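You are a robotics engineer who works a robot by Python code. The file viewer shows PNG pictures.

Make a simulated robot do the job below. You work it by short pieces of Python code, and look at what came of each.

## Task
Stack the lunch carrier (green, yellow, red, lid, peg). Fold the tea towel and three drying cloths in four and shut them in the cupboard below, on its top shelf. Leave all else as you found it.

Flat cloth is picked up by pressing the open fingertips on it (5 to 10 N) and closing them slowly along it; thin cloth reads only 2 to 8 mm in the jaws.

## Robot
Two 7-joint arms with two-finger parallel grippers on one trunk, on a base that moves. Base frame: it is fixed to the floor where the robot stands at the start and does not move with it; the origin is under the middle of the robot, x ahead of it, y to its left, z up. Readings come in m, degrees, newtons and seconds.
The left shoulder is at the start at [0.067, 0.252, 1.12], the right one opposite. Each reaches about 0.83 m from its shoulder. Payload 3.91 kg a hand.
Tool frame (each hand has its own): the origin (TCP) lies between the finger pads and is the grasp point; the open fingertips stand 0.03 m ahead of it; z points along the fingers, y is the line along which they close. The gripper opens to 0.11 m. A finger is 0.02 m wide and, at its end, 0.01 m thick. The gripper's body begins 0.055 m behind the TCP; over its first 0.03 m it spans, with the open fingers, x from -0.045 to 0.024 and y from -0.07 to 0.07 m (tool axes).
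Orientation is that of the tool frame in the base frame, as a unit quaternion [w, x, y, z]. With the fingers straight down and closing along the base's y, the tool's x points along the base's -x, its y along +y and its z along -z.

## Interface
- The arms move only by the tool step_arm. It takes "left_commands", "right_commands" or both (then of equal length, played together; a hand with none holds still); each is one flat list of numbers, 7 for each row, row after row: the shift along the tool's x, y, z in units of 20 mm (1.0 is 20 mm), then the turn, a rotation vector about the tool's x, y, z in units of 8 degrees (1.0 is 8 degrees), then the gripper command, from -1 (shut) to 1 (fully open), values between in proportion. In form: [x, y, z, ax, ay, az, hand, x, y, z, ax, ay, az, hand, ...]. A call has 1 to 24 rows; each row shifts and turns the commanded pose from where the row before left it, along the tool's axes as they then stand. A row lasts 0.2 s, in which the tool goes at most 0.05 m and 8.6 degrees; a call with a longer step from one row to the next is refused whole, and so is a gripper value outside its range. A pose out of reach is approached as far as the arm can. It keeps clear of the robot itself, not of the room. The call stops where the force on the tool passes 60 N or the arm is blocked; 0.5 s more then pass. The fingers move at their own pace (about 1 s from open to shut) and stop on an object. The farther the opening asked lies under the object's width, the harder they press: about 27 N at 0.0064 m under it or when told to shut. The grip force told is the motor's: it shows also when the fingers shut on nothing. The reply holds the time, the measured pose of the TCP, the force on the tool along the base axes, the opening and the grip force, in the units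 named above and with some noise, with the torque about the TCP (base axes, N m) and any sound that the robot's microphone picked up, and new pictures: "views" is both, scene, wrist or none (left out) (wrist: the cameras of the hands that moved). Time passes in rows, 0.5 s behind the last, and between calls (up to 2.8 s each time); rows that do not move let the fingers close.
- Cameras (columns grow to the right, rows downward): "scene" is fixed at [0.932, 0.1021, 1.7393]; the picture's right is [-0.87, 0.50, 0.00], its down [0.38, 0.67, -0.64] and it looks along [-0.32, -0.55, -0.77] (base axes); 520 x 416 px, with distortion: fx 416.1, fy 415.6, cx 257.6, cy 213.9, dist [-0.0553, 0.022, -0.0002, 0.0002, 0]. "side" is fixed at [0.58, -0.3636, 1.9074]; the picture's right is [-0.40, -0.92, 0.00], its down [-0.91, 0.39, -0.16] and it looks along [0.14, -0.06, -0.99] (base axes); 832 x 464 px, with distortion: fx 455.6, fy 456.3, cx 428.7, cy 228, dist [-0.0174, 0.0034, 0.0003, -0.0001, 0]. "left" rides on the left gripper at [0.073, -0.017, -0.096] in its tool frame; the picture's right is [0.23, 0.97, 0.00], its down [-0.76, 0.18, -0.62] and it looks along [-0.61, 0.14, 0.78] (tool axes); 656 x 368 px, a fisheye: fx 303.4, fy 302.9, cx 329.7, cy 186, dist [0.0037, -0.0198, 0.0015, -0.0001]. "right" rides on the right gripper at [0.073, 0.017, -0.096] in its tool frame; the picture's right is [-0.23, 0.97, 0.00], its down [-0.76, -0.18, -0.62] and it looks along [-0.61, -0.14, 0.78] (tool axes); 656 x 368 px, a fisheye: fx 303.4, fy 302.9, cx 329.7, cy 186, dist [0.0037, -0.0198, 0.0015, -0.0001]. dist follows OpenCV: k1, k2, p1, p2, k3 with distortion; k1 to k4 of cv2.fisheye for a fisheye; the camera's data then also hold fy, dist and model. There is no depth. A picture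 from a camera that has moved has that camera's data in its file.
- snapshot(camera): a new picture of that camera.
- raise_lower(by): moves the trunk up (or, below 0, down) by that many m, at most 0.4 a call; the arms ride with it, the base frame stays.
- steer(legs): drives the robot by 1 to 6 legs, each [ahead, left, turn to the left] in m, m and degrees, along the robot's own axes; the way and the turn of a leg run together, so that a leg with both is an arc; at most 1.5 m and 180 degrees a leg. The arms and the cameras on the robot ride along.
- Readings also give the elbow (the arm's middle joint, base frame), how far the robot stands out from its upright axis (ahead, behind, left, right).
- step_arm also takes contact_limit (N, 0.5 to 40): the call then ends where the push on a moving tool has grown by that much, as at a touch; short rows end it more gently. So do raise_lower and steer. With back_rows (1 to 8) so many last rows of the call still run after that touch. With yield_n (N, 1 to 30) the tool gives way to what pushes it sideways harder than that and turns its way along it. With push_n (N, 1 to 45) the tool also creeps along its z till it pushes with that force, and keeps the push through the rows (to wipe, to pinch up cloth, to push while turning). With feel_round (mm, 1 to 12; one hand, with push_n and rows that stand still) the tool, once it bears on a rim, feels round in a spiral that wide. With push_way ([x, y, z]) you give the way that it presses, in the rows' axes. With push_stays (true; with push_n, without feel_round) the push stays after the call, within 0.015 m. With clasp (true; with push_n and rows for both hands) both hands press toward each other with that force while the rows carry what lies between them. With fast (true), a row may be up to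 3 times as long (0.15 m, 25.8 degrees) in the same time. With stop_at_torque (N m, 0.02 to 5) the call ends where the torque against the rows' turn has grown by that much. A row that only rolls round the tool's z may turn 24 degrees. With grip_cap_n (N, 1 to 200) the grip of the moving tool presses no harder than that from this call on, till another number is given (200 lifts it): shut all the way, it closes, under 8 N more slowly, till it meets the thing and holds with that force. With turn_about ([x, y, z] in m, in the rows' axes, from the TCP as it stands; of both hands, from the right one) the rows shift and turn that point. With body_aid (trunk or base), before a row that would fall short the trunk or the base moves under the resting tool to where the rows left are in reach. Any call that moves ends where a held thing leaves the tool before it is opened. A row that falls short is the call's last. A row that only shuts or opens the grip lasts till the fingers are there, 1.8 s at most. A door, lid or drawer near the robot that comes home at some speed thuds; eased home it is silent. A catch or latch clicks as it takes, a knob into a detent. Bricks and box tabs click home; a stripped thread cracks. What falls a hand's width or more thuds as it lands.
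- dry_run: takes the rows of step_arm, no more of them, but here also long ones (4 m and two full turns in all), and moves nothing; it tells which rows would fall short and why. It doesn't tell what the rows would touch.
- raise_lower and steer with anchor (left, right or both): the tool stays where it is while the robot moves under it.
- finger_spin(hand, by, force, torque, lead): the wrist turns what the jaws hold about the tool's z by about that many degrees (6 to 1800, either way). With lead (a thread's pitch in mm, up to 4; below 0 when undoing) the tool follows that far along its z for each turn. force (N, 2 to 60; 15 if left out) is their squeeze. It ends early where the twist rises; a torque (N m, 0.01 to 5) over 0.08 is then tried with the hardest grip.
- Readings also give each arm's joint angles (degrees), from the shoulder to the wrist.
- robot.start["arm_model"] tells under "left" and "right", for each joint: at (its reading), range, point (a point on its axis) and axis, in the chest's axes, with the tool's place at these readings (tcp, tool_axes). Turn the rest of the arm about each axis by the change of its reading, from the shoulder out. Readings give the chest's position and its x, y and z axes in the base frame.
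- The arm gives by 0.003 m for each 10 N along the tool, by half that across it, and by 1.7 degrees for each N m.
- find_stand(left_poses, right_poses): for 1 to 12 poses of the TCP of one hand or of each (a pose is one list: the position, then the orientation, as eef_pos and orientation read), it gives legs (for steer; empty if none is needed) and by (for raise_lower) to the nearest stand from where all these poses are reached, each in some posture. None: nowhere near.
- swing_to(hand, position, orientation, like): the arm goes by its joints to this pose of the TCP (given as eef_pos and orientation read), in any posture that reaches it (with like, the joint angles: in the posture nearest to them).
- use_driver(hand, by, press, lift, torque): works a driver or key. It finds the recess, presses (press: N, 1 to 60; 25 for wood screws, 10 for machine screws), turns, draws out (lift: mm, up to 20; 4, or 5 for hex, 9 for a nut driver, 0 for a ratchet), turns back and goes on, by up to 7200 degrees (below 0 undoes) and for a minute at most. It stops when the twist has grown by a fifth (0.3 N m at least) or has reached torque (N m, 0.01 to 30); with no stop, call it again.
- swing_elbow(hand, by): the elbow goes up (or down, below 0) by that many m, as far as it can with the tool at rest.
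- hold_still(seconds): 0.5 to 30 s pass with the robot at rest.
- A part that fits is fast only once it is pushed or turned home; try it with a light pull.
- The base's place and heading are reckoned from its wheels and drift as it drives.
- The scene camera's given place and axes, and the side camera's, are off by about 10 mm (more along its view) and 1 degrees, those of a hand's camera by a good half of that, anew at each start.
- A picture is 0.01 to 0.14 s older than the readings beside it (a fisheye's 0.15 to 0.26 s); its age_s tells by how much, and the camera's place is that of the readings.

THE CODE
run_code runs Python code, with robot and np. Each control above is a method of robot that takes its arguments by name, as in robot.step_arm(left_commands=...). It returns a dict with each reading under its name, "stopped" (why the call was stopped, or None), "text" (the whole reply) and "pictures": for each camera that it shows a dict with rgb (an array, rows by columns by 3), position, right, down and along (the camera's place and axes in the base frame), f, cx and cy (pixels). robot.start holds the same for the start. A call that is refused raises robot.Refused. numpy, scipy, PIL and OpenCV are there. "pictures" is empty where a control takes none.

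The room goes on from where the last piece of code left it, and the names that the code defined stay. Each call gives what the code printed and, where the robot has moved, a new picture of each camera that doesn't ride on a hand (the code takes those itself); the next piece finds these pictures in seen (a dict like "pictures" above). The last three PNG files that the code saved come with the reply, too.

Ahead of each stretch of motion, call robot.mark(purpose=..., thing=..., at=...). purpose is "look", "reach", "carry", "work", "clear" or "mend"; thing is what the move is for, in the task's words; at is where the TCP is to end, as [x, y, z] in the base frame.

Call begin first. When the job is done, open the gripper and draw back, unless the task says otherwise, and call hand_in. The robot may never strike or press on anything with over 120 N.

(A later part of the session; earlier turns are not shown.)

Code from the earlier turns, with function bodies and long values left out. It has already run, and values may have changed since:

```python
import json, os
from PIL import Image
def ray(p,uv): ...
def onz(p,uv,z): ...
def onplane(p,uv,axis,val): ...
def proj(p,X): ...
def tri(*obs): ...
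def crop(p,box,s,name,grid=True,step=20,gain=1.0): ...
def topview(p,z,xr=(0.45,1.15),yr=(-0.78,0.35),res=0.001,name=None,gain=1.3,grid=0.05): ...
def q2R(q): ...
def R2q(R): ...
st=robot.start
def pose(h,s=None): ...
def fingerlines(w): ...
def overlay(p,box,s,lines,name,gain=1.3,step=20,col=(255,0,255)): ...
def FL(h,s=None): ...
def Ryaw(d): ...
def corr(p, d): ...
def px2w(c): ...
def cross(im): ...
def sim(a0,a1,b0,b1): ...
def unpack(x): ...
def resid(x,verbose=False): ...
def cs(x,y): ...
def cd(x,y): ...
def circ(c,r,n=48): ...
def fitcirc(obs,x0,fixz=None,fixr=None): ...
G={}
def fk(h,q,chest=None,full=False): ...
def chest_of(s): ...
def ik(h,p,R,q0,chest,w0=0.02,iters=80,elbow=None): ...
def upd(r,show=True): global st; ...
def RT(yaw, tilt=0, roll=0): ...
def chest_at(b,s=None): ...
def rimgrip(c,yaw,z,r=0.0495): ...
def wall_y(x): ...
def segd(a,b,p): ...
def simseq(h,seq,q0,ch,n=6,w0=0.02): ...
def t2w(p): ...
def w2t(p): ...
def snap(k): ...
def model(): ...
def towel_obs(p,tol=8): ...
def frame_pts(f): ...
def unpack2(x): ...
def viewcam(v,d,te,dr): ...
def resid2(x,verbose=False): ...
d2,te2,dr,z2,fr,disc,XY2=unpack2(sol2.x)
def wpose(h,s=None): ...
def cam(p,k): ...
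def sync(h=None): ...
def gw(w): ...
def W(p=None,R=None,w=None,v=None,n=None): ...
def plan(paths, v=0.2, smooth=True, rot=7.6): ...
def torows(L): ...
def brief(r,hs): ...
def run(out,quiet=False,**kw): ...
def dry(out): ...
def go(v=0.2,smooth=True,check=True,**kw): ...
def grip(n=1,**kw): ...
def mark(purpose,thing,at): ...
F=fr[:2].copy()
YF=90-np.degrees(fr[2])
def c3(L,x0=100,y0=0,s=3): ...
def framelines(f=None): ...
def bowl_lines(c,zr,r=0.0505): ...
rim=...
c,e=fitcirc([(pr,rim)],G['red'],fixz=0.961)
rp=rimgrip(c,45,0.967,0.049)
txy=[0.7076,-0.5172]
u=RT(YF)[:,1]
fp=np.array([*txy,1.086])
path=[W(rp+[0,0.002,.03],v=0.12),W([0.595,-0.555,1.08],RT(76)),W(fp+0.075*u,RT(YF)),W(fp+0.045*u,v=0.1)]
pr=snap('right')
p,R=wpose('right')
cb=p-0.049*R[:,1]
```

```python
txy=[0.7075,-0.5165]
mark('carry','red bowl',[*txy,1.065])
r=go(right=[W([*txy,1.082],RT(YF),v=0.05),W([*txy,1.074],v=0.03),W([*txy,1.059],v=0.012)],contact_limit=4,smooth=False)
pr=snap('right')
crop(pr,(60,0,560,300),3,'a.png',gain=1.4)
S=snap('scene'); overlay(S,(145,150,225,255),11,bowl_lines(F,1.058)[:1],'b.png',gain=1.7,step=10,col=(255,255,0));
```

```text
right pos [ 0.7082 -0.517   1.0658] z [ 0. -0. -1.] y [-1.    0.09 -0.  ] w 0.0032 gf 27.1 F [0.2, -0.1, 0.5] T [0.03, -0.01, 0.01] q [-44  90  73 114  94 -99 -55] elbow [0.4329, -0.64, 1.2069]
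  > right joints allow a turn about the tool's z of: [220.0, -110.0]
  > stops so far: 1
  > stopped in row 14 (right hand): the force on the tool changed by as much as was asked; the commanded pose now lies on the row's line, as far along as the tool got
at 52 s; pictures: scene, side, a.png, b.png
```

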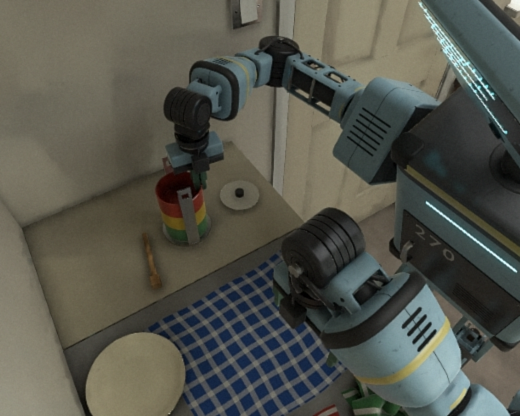

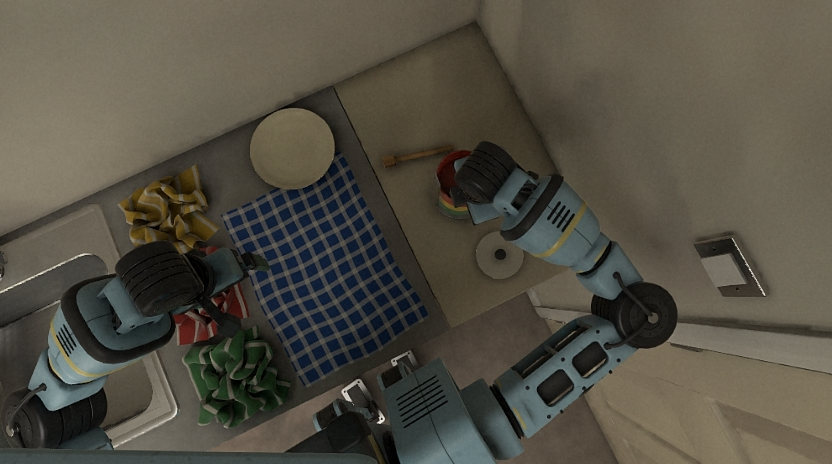

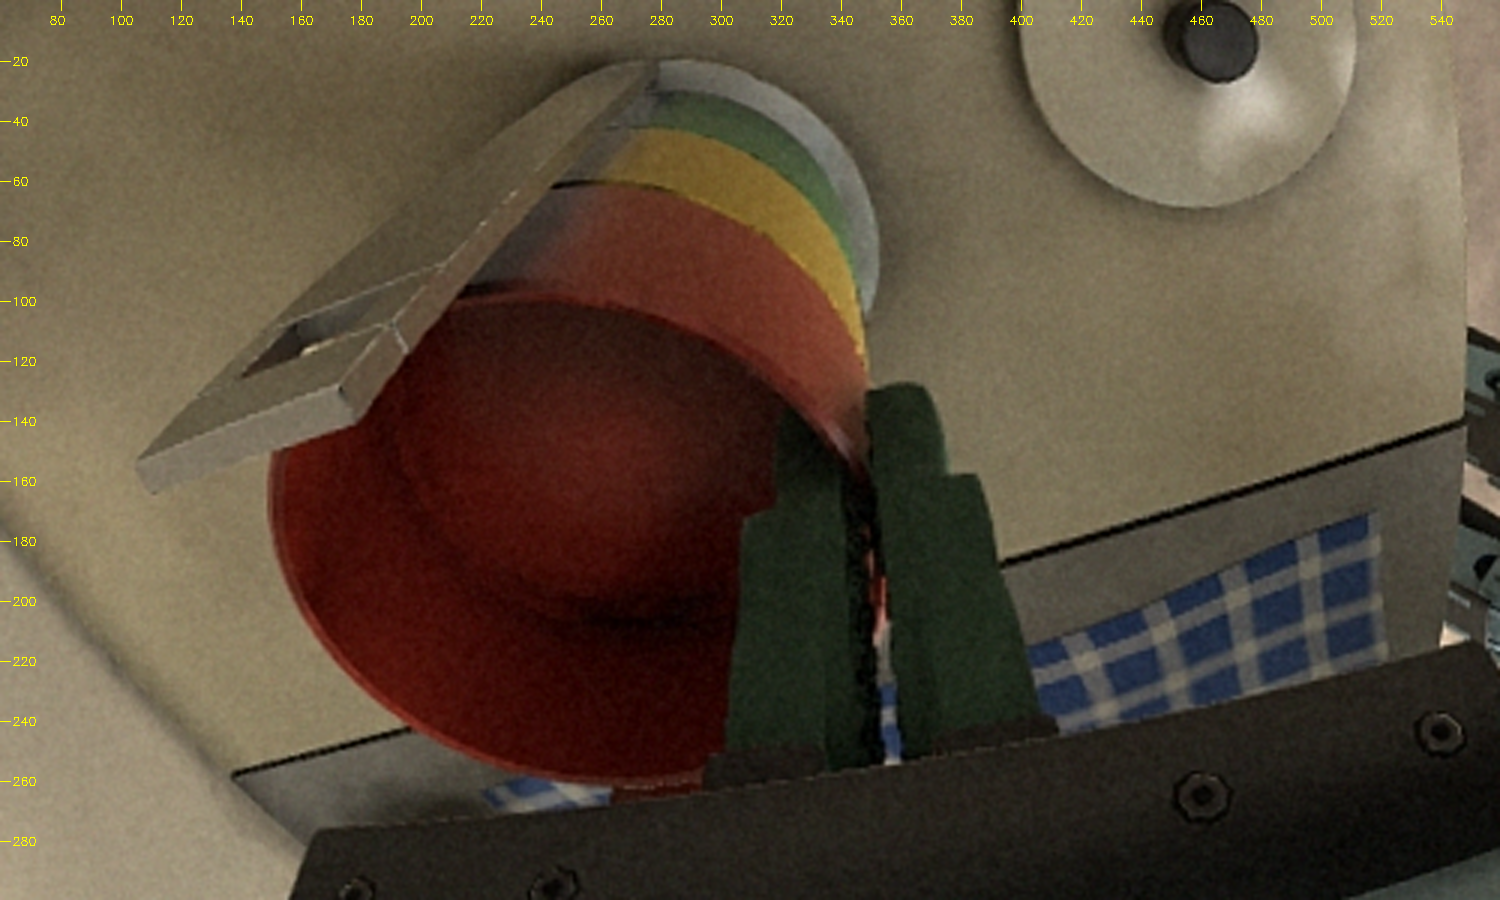

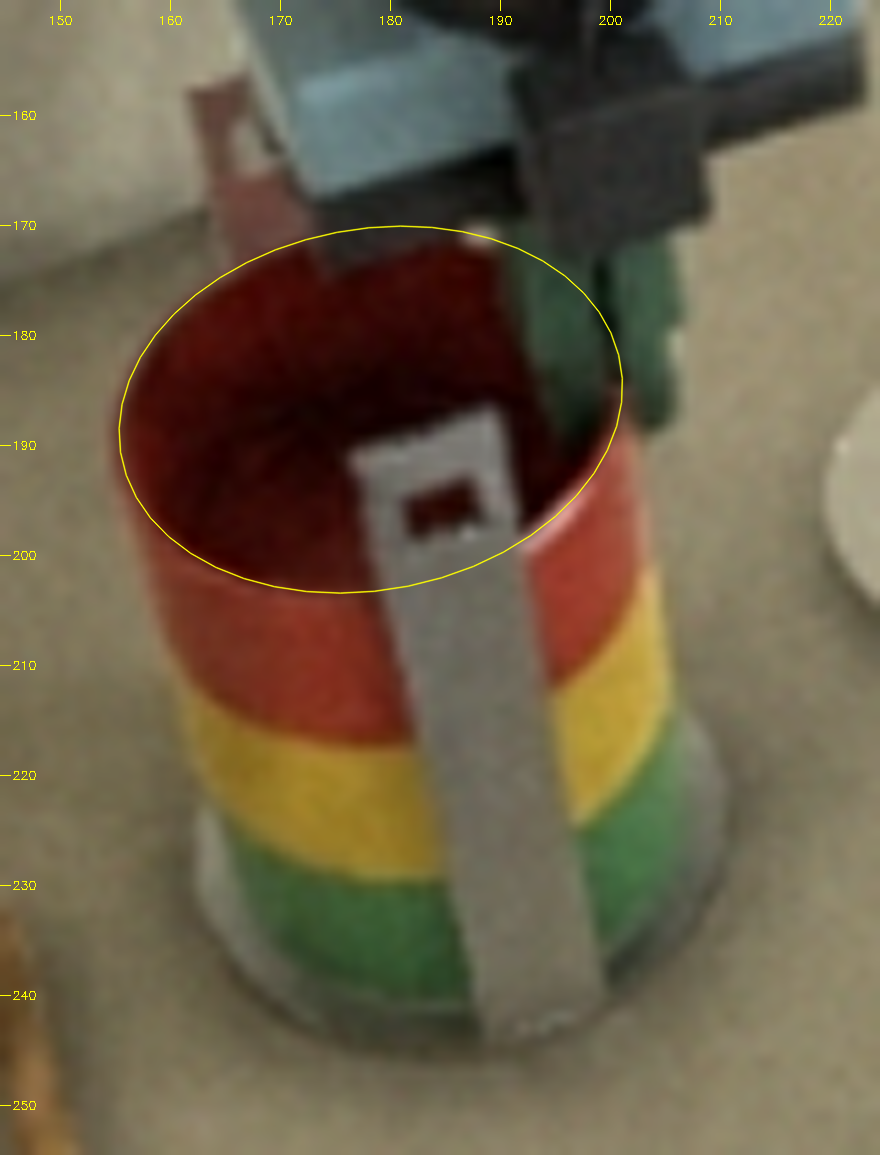

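```python
p,R=wpose('right')
lp=np.array([0.5955,-0.5458,0.9515])
mark('clear','red bowl',p+[0,0,.05])
r=grip(right=0.03,quiet=True)
path=[W(p+[0,0,.045],v=0.13),W([0.625,-0.53,1.11],RT(YF),0.05),W(lp+[0,0,.075]),W(lp+[0,0,.04],v=0.13)]
dry(plan({'right':path+[W(lp)]}))
mark('reach','lid',lp)
r=go(right=path)
pr=snap('right')
overlay(pr,(160,0,560,300),4,[circ([.596,-.5455,.918],0.052),circ([.596,-.5455,.932],0.0105)],'a.png',gain=1.2,col=(255,0,0));
```

```text
13 rows; dry: every row is in reach
right pos [ 0.5949 -0.5451  0.9921] z [-0.01  0.01 -1.  ] y [-1.    0.09  0.01] w 0.0498 gf 0.0 F [0.2, -0.3, 0.3] T [0.04, 0.02, 0.0] q [ -43   65   67  130   83 -100  -62] elbow [0.308, -0.6348, 1.139]
  > right joints allow a turn about the tool's z of: [230.0, -110.0]
  > stops so far: 1
at 55 s; pictures: scene, side, a.png
```

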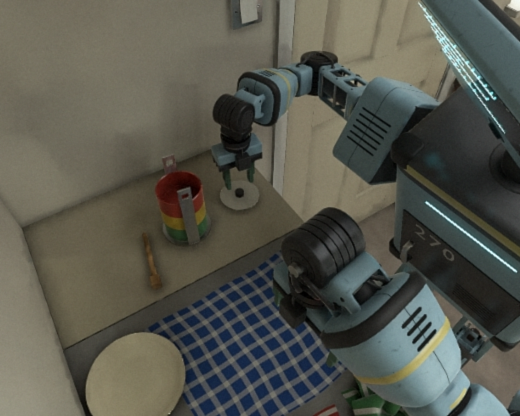

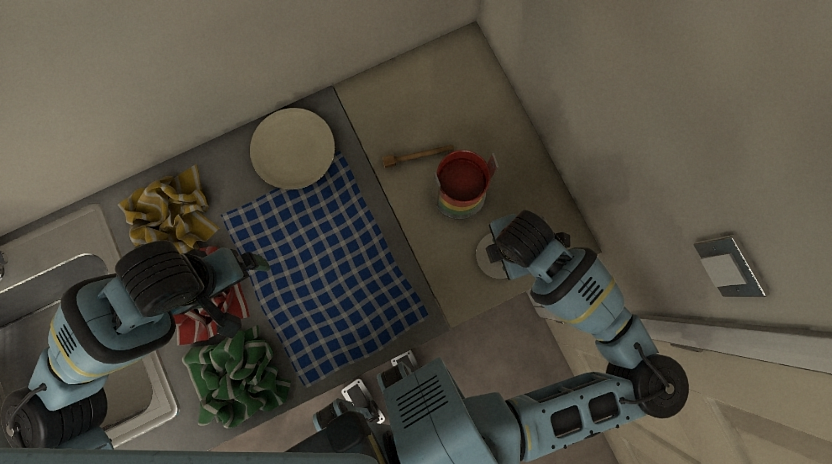

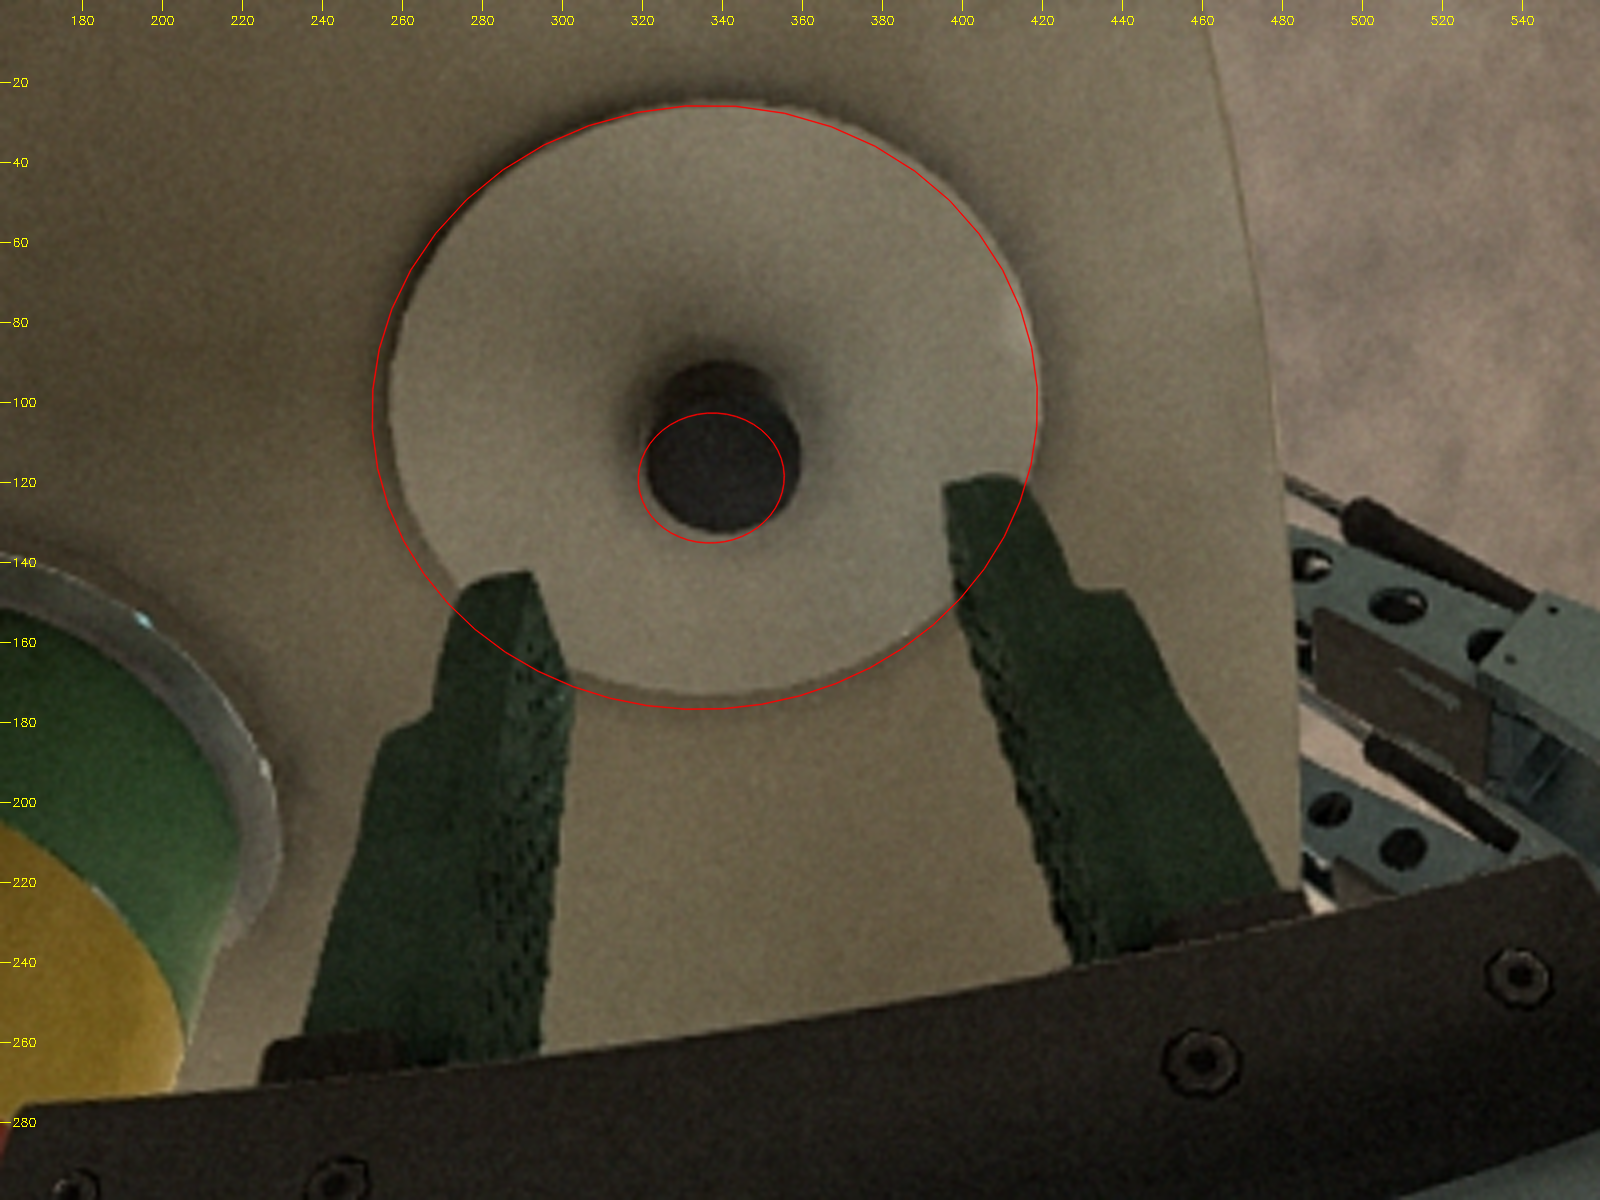

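```python
lp=np.array([0.5945,-0.5470,0.9505])
mark('reach','lid',lp)
r=go(right=[W(lp+[0,0,.008],RT(YF),0.04,v=0.1),W(lp,v=0.03)])
r=grip(right=0.0,n=2)
txy=F+[-0.0012,-0.0005]
fp=np.array([*txy,1.112])
mark('carry','lid',[*txy,1.092])
path=[W(lp+[0,0,.03],v=0.12),W([0.625,-0.515,1.10]),W(fp+0.085*u),W(fp+0.05*u,v=0.1)]
dry(plan({'right':path+[W(fp),W(fp-[0,0,.02])]}))
```

```text
right pos [ 0.5937 -0.5464  0.951 ] z [-0.01  0.01 -1.  ] y [-1.    0.09  0.01] w 0.0402 gf 0.0 F [-0.2, 0.0, 0.1] T [-0.01, -0.02, 0.01] q [-44  64  60 129  78 -93 -63] elbow [0.3021, -0.6328, 1.1348]
  > right joints allow a turn about the tool's z of: [240.0, -110.0]
  > stops so far: 1
right pos [ 0.5936 -0.5464  0.951 ] z [-0.01  0.   -1.  ] y [-1.    0.09  0.01] w 0.0225 gf 27.2 F [0.1, -0.1, 0.1] T [-0.01, -0.02, 0.02] q [-44  64  60 129  78 -93 -63] elbow [0.3021, -0.6328, 1.1348]
  > left_mean force: [0.5, -0.43, 0.11]
  > right_mean force: [-0.2, -0.07, 0.08]
  > right joints allow a turn about the tool's z of: [240.0, -110.0]
  > stops so far: 1
15 rows; dry: every row is in reach
at 58 s; pictures: scene, side
```

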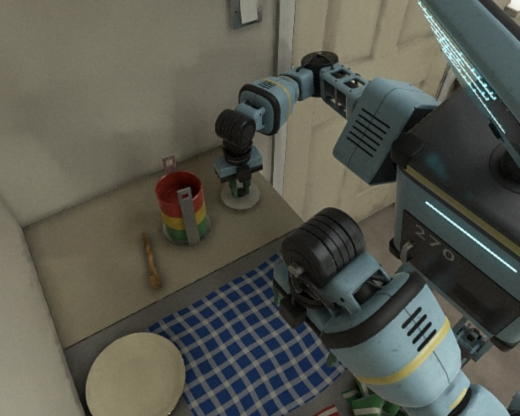

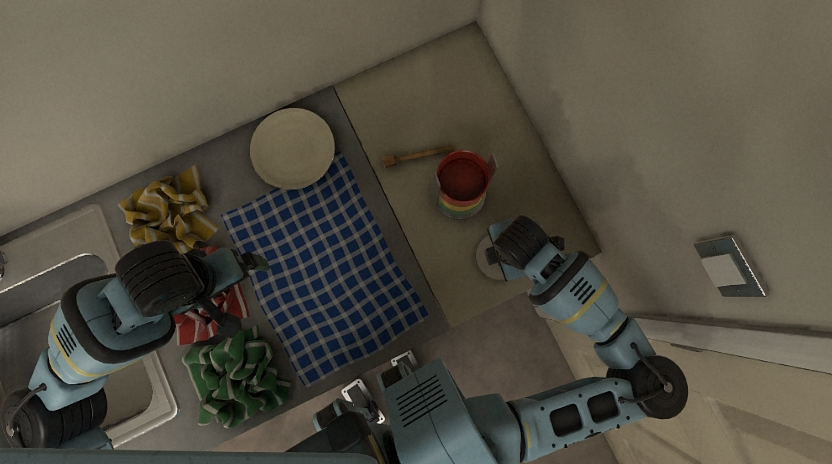

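```python
fp=np.array([*txy,1.114])
mark('carry','lid',[*txy,1.095])
r=go(right=[W(lp+[0,0,.03],v=0.12),W([0.62,-0.517,1.116]),W(fp+0.085*u),W(fp+0.05*u,v=0.1)])
pr=snap('right'); p,R=wpose('right')
overlay(pr,(60,0,560,300),3,framelines()+[circ(p+0.033*R[:,2],0.0515)]+bowl_lines(F,1.057)[:1],'a.png',gain=1.4,col=(255,255,0));
```

```text
right pos [ 0.7064 -0.5172  1.1138] z [-0.01  0.01 -1.  ] y [-1.    0.09  0.01] w 0.0225 gf 26.4 F [0.0, -0.2, -0.9] T [0.03, 0.0, 0.0] q [ -35   92   72  111   98 -106  -54] elbow [0.441, -0.638, 1.2179]
  > right joints allow a turn about the tool's z of: [220.0, -110.0]
  > stops so far: 1
at 61 s; pictures: scene, side, a.png
```

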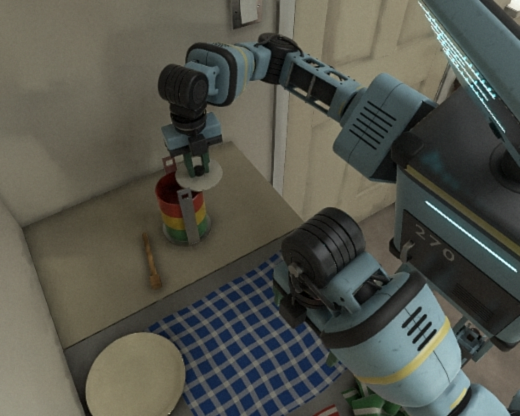

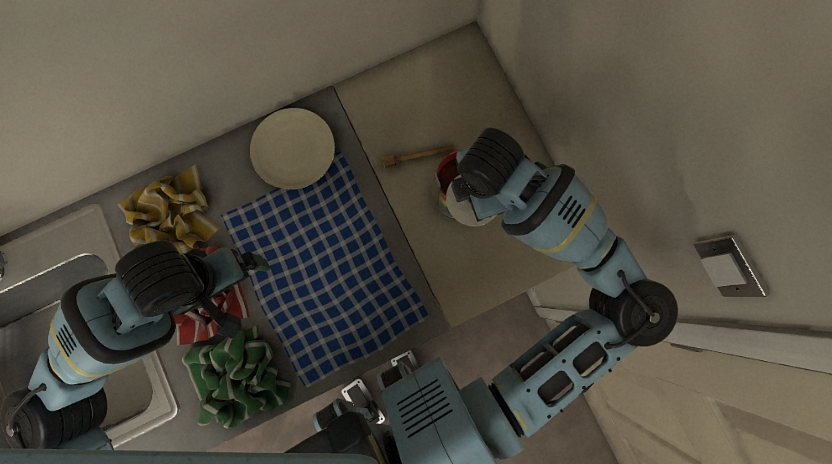

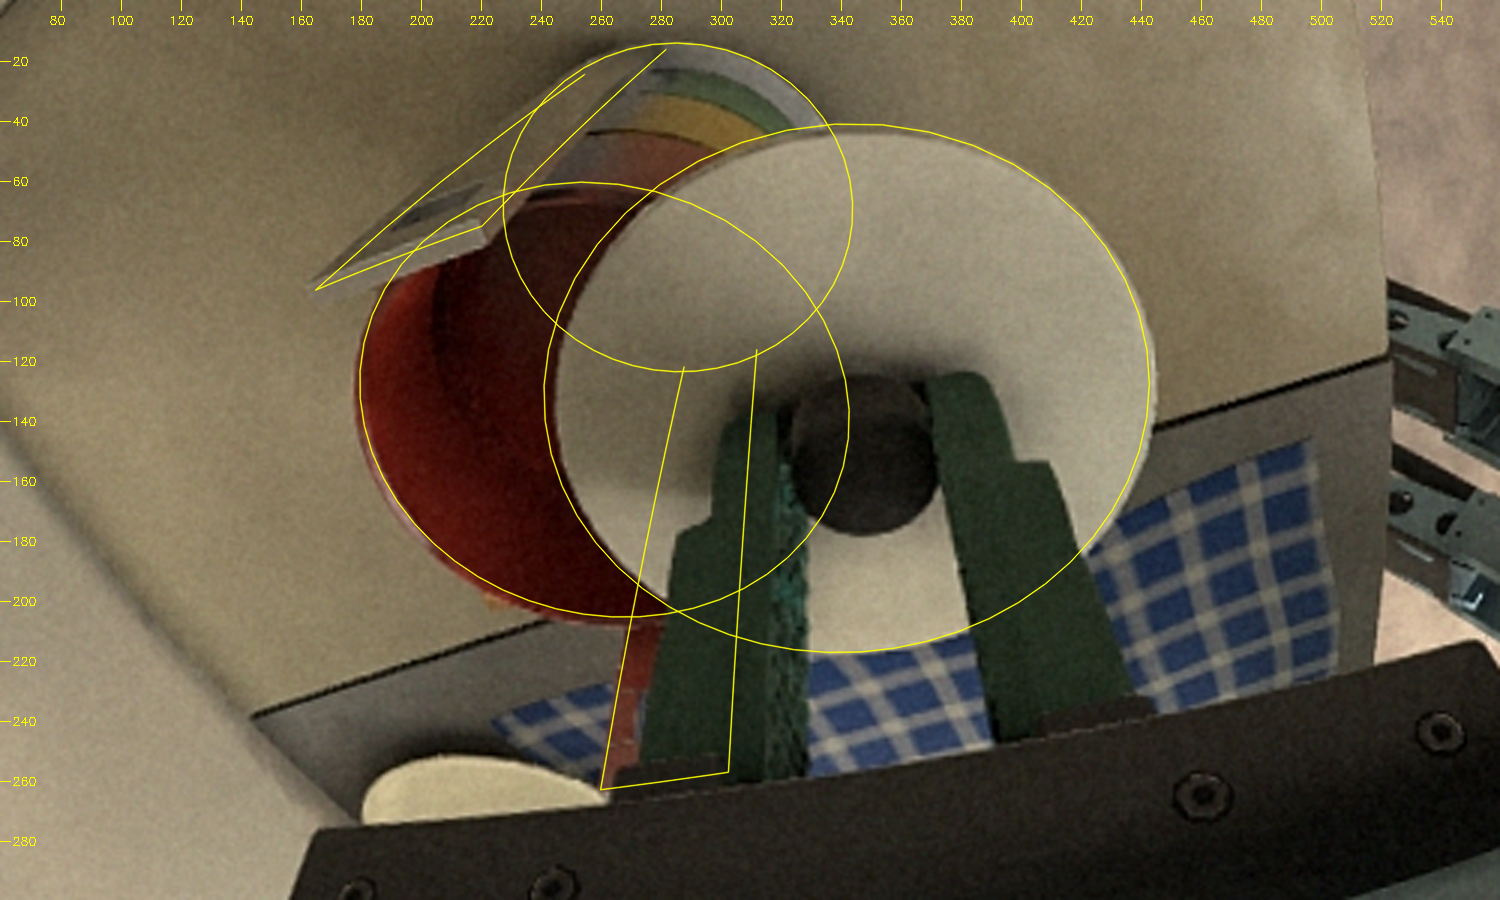

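```python
txy=[0.7578,-0.5202]
mark('carry','lid',[*txy,1.095])
r=go(right=[W([*txy,1.111],RT(YF),v=0.05),W([*txy,1.104],v=0.03),W([*txy,1.089],v=0.012)],contact_limit=4,smooth=False)
pr=snap('right')
crop(pr,(160,0,560,300),4,'a.png',gain=1.2)
S=snap('scene'); overlay(S,(145,140,225,255),10,[circ([*F,1.062],0.052)],'b.png',gain=1.5,step=10,col=(255,255,0));
```

```text
right pos [ 0.7582 -0.5207  1.0945] z [-0.01  0.01 -1.  ] y [-1.    0.09  0.01] w 0.0225 gf 26.6 F [0.3, -0.1, 0.3] T [0.04, 0.0, 0.0] q [ -40   99   70  101   97 -100  -58] elbow [0.4781, -0.626, 1.2331]
  > right joints allow a turn about the tool's z of: [230.0, -110.0]
  > stops so far: 1
  > stopped in row 15 (right hand): the force on the tool changed by as much as was asked; the commanded pose now lies on the row's line, as far along as the tool got
at 65 s; pictures: scene, side, a.png, b.png
```

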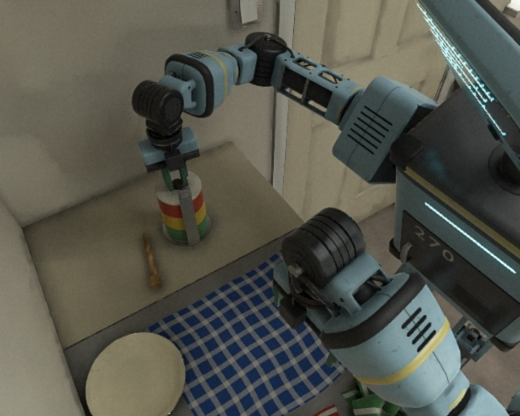

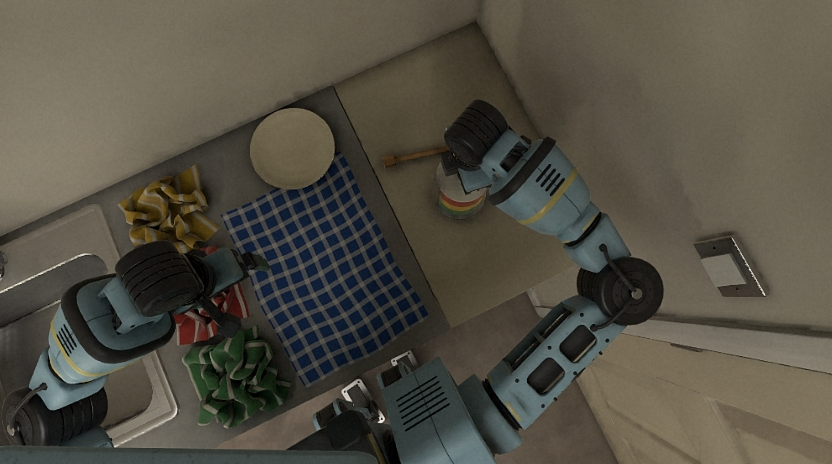

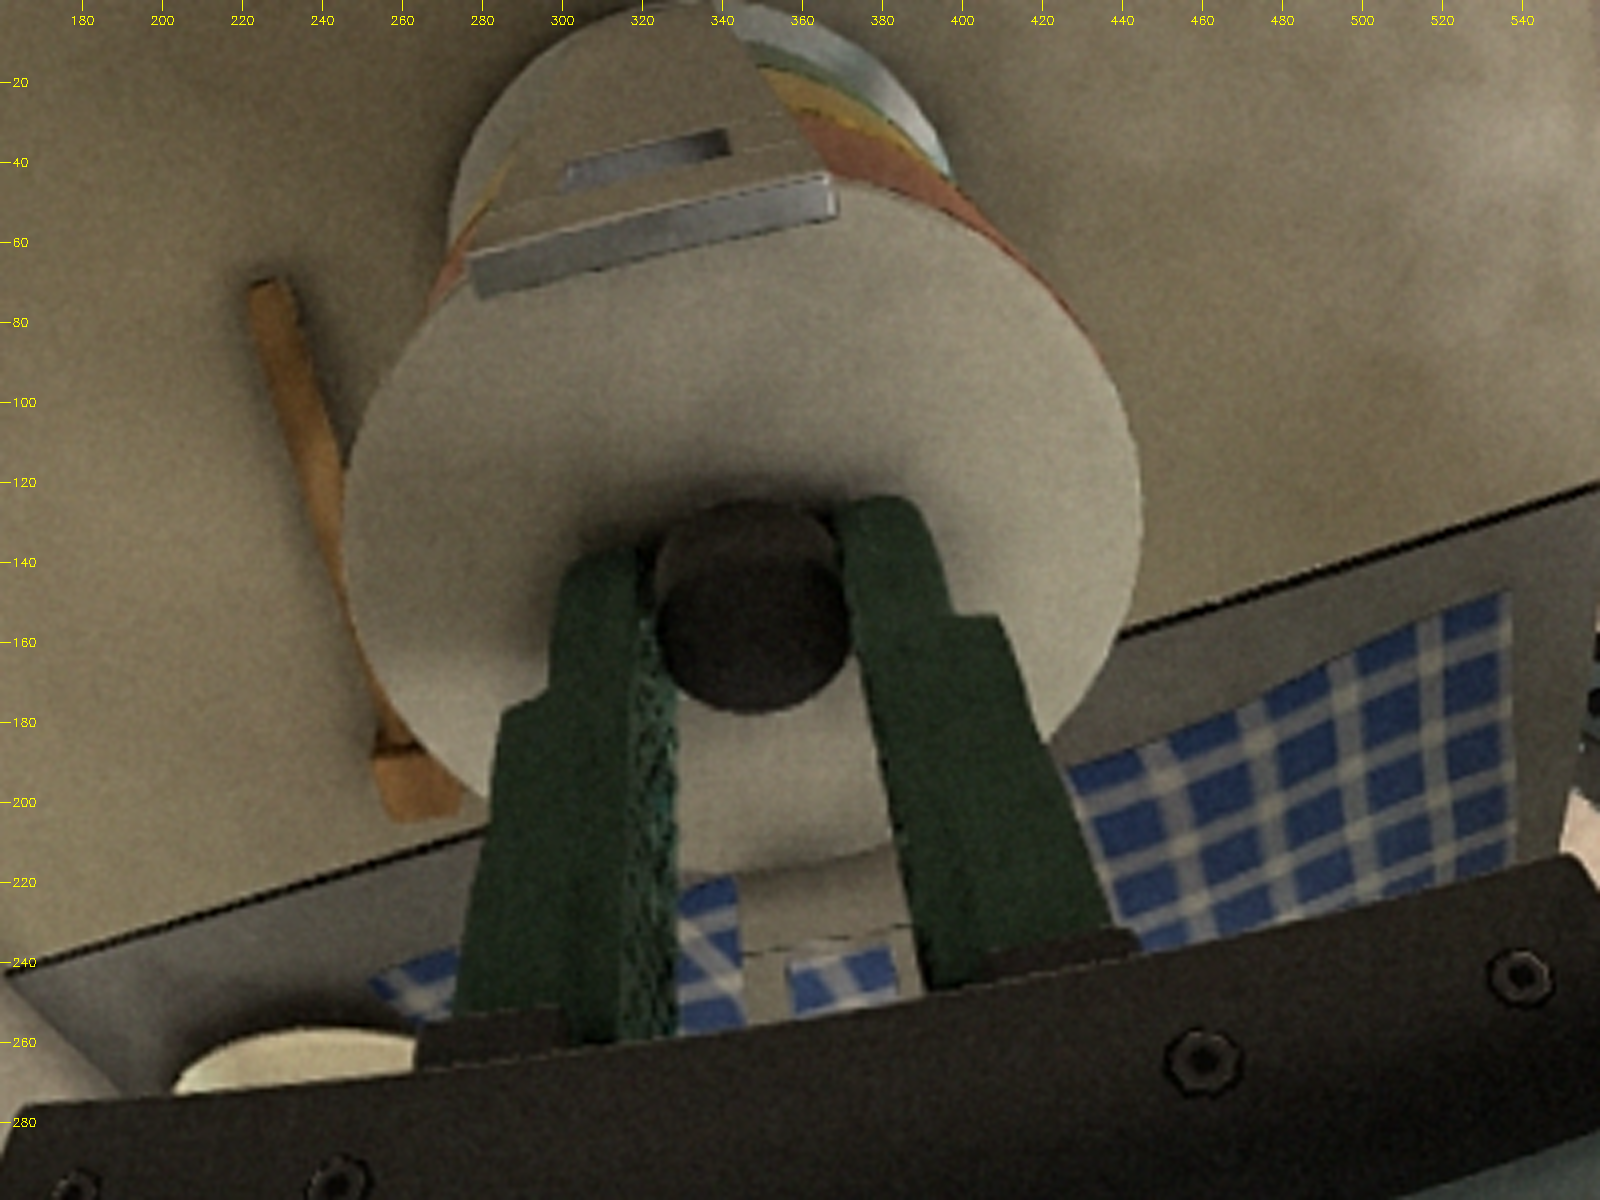

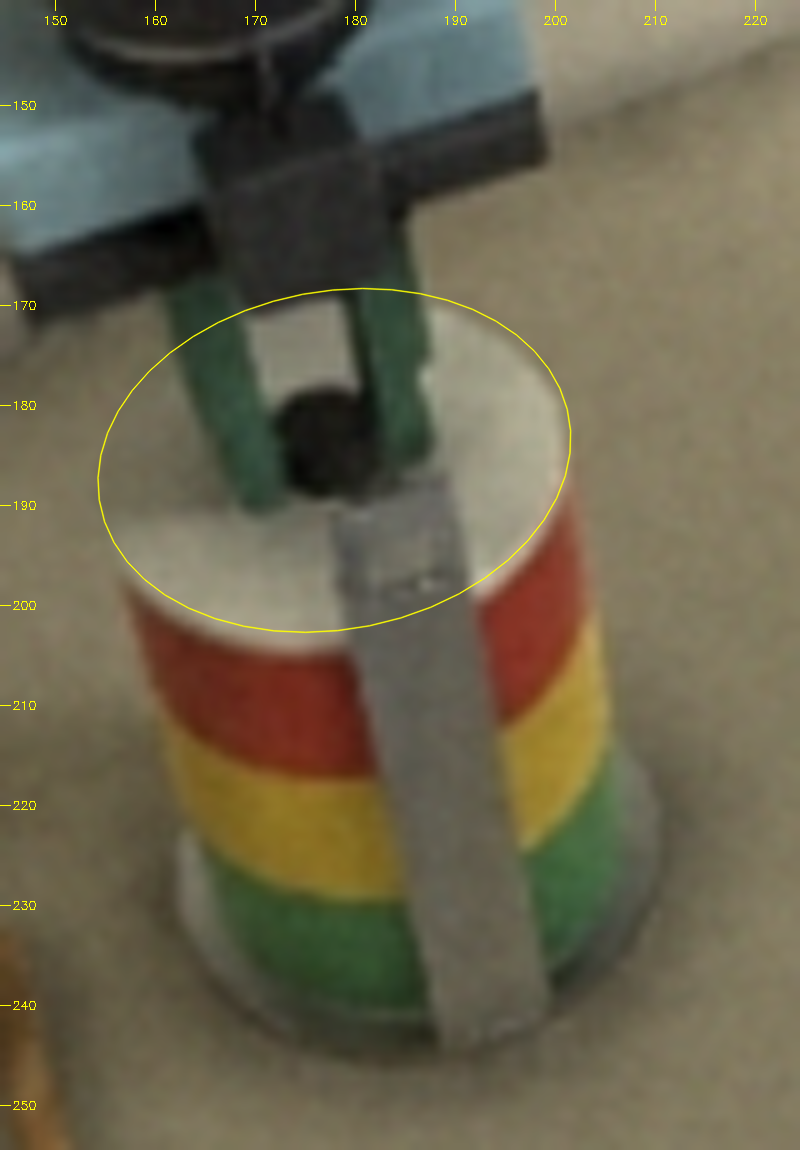

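```python
pr_lid=pr
def ongplane(p,uv,P0,n):
    d=ray(p,np.array(uv)); o=np.array(p['position']); t=((P0-o)@n)/(d@n); return o+d*(t[...,None] if np.ndim(t) else t)
def loadpic(name):
    k=name.split('_')[1]; j=json.load(open('pics/%s.json'%name)); j={a:(np.array(b) if isinstance(b,list) else b) for a,b in j.items()}
    j['rgb']=np.array(Image.open('pics/%s.png'%name).convert('RGB')); return cam(j,k)
print([f for f in sorted(os.listdir('pics')) if 'right.png' in f])
top=onz(pr,np.array(c3([(468,255),(828,172),(478,299),(838,217)],160,0,4)),1.1018); print(top,np.linalg.norm(top[0]-top[1]),np.linalg.norm(top[0]-top[2]))
e=np.array([np.sin(fr[2]),np.cos(fr[2]),0])
hole=ongplane(pr,c3([(565,192),(733,153),(568,163),(728,127)],160,0,4),top[:2].mean(0),e); print(hole,hole.mean(0))
nh=ongplane(pr,c3([(788,960),(893,945)],160,0,4),top[2:].mean(0)+e*0.1076,e); print('near',nh)
```

```text
['000_right.png', '010_right.png', '015_right.png', '020_right.png', '025_right.png', '031_right.png', '035_right.png', '043_right.png', '052_right.png', '058_right.png', '062_right.png', '069_right.png', '080_right.png', '084_right.png', '091_right.png', '100_right.png', '104_right.png']
[[ 0.7631 -0.578   1.1018]
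 [ 0.7357 -0.5753  1.1018]
 [ 0.7638 -0.5744  1.1018]
 [ 0.736  -0.5717  1.1018]] 0.027568644315645346 0.0036586293514260532
[[ 0.7566 -0.5773  1.0874]
 [ 0.742  -0.5759  1.0877]
 [ 0.7573 -0.5774  1.0735]
 [ 0.7417 -0.5759  1.0744]] [ 0.7494 -0.5766  1.0807]
near [[ 0.7673 -0.4666  1.0779]
 [ 0.7522 -0.4652  1.0787]]
at 65 s; pictures: none, as the robot has not moved
```

```python
p52=loadpic('052_right'); p15=loadpic('015_right'); p10=loadpic('010_right'); p43=loadpic('043_right')
crop(p43,(380,0,500,180),6,'a.png',gain=1.5,step=10)
crop(p15,(410,100,540,240),7,'b.png',gain=1.5,step=10)
crop(p10,(245,130,375,175),11,'c.png',gain=1.7,step=10);
```

```text
at 65 s; pictures: a.png, b.png, c.png
```

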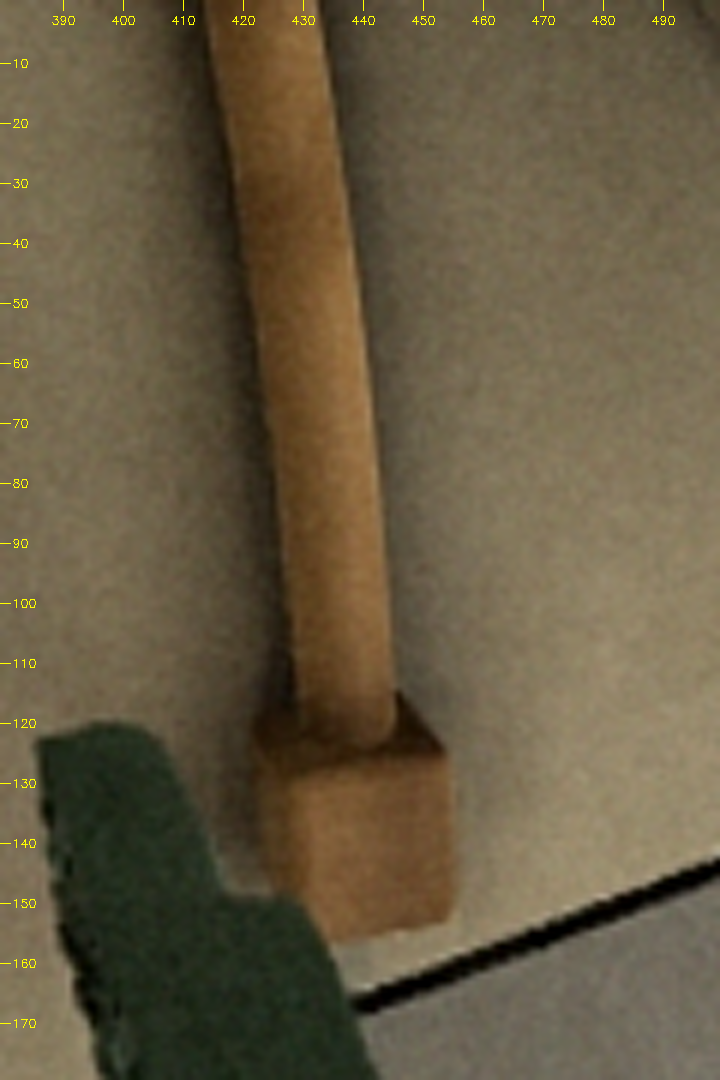

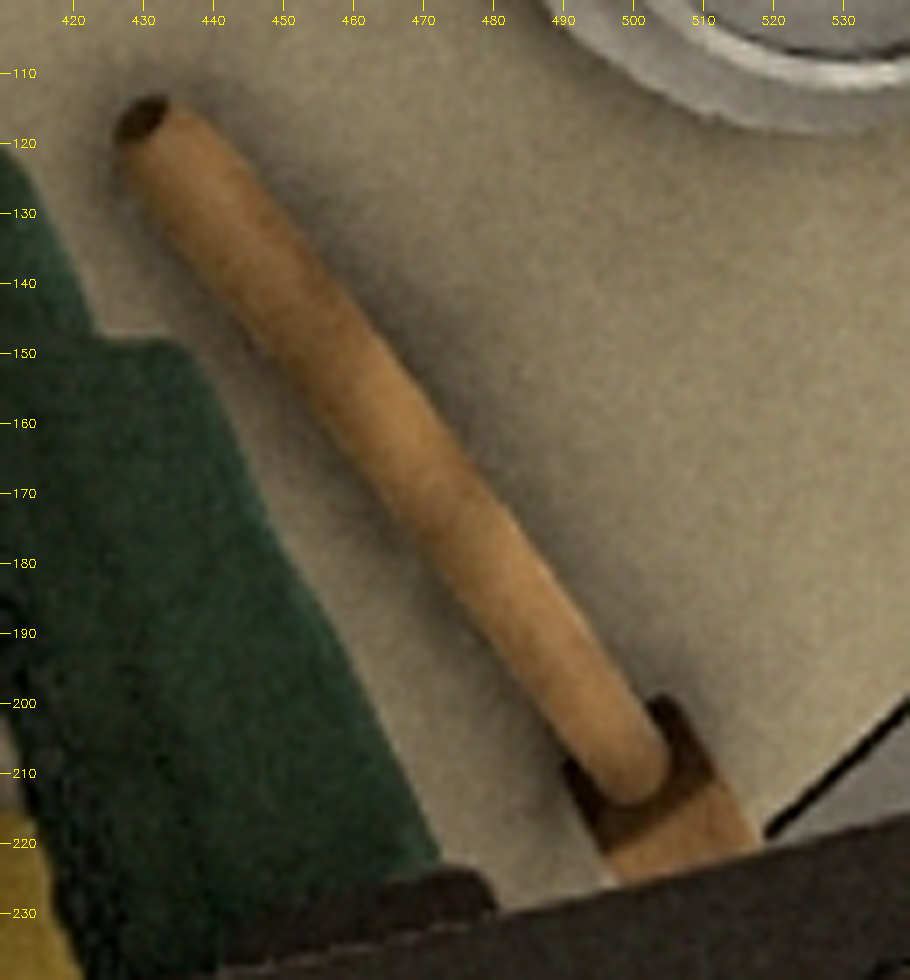

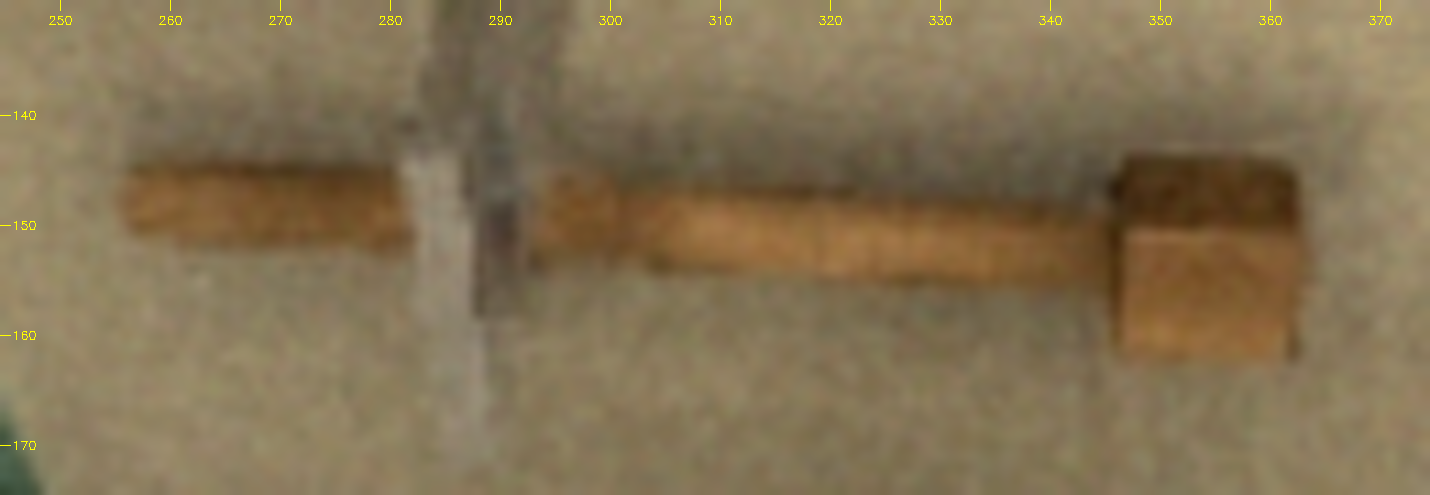

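```python
print('tip',tri((p15,(429.7,116.5)),(p10,(255.5,147.7)),(pr_lid,c3([(263,286)],160,0,4)[0])))
for n,a,b in [('-x near shaft',(453.5,124.5),(346.5,150.3)),('-x outer',(455,152.5),(363,150.8)),('+x shaft',(429.5,128),(345.7,162)),('+x outer',(432,157),(362.5,162.3))]:
    print(n,tri((p43,a),(p10,b)))
for a,b in [((413.5,0),(432,0)),((422,60),(441,60)),((428.5,110),(445,110))]:
    q=onz(p43,np.array([a,b]),0.917); d1,d2_=ray(p43,a),ray(p43,b)
    print(q.mean(0),np.arccos(d1@d2_)*np.linalg.norm(q.mean(0)-p43['position']))
```

```text
tip (array([ 0.8562, -0.5527,  0.9197]), [0.0017, 0.0013, 0.0009])
-x near shaft (array([ 0.8717, -0.4173,  0.9309]), [0.0017, 0.0017])
-x outer (array([ 0.875 , -0.3937,  0.9314]), [0.0017, 0.0017])
+x shaft (array([ 0.8901, -0.4211,  0.9325]), [0.0006, 0.0006])
+x outer (array([ 0.8937, -0.3963,  0.9322]), [0.0006, 0.0006])
[ 0.8661 -0.5026  0.917 ] 0.011740673158607991
[ 0.873  -0.4614  0.917 ] 0.012974928338567747
[ 0.8791 -0.4233  0.917 ] 0.012257442455920638
at 65 s; pictures: none, as the robot has not moved
```

```python
hp=np.array([0.8826,-0.4065,0.9425])
for w0 in (0.0,0.02):
    simseq('right',[('up',np.array([.76,-.52,1.15]),RT(84)),('over',hp+[0,0,.18],RT(79.7)),('mid',hp+[0,0,.07],RT(79.7)),('peg',hp,RT(79.7))],st['right_joint angles'],chest_of(st),w0=w0)
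dry(plan({'right':[W([.76,-.52,1.15],RT(84)),W(hp+[0,0,.18],RT(79.7)),W(hp)]}));
```

```text
up       [ -35  101   73   98   99 -107  -58] err 0.000 0.0 elbow [ 0.484 -0.622  1.247] wall 0.135 fore-up 0.227
over     [-46 127  71  78 104 -94 -50] err 0.000 0.0 elbow [ 0.603 -0.535  1.285] wall 0.218 fore-up 0.200
mid      [-56 125  68  82 100 -81 -48] err 0.000 0.0 elbow [ 0.608 -0.541  1.244] wall 0.212 fore-up 0.120
peg      [-63 127  66  81  98 -73 -48] err 0.000 0.0 elbow [ 0.616 -0.536  1.218] wall 0.216 fore-up 0.068
up       [ -30  101   67   98  100 -106  -58] err 0.000 0.0 elbow [ 0.482 -0.622  1.252] wall 0.135 fore-up 0.228
over     [-41 129  62  78 109 -90 -51] err 0.000 0.0 elbow [ 0.6   -0.53   1.304] wall 0.223 fore-up 0.209
mid      [-48 128  55  82 106 -76 -49] err 0.000 0.0 elbow [ 0.61  -0.533  1.27 ] wall 0.220 fore-up 0.130
peg      [-54 130  50  81 106 -66 -50] err 0.000 0.0 elbow [ 0.622 -0.524  1.25 ] wall 0.228 fore-up 0.081
14 rows; dry: every row is in reach
at 65 s; pictures: scene, side
```

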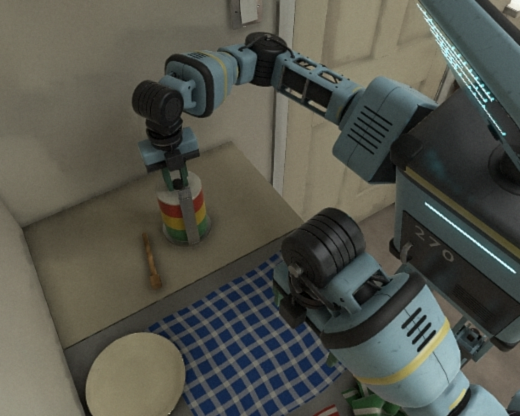

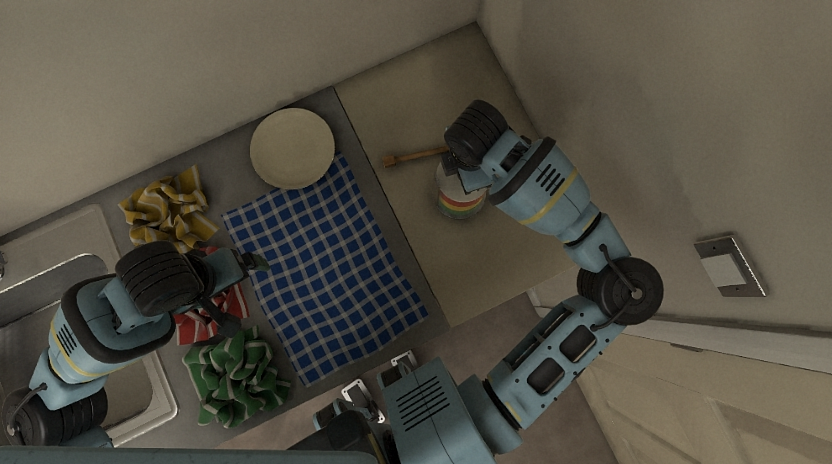

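```python
p,R=wpose('right')
mark('clear','lid',p+[0,0,.06])
r=grip(right=0.04,quiet=True)
mark('reach','peg',hp)
r=go(right=[W(p+[0,0,.065],v=0.13),W(hp+[0,0,.195],RT(79.7),0.045),W(hp+[0,0,.09])])
r=upd(robot.swing_elbow(hand='right',by=0.08),False); brief(r,['right'])
simseq('right',[('peg',hp,RT(79.7))],st['right_joint angles'],chest_of(st),w0=0.0)
pr=snap('right')
pax=np.array([[0.8826,-0.407,0.92],[0.8562,-0.5527,0.917]])
overlay(pr,(160,0,560,300),4,[pax,np.array([[0.8717,-0.4173,.931],[0.875,-0.3937,.931],[0.8937,-0.3963,.931],[0.8901,-0.4211,.931],[0.8717,-0.4173,.931]])],'a.png',gain=1.2,col=(255,0,0));
```

```text
right pos [ 0.8831 -0.4075  1.0316] z [-0.  0. -1.] y [-0.98  0.19  0.  ] w 0.0456 gf 0.0 F [0.2, -0.1, 0.3] T [0.02, 0.03, 0.01] q [-51 127  63  81 104 -81 -48] elbow [0.6089, -0.536, 1.2628]
  > right joints allow a turn about the tool's z of: [220.0, -120.0]
  > stops so far: 1
right pos [ 0.8823 -0.4072  1.0321] z [ 0. -0. -1.] y [-0.98  0.19 -0.  ] w 0.0456 gf 0.1 F [0.1, -0.6, -0.3] T [0.08, 0.02, 0.0] q [-33 139  28  82 126 -64 -56] elbow [0.6122, -0.492, 1.3431]
  > stops so far: 1
peg      [-43 140  27  80 124 -54 -56] err 0.000 0.0 elbow [ 0.636 -0.487  1.3  ] wall 0.265 fore-up 0.101
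at 70 s; pictures: scene, side, a.png
```

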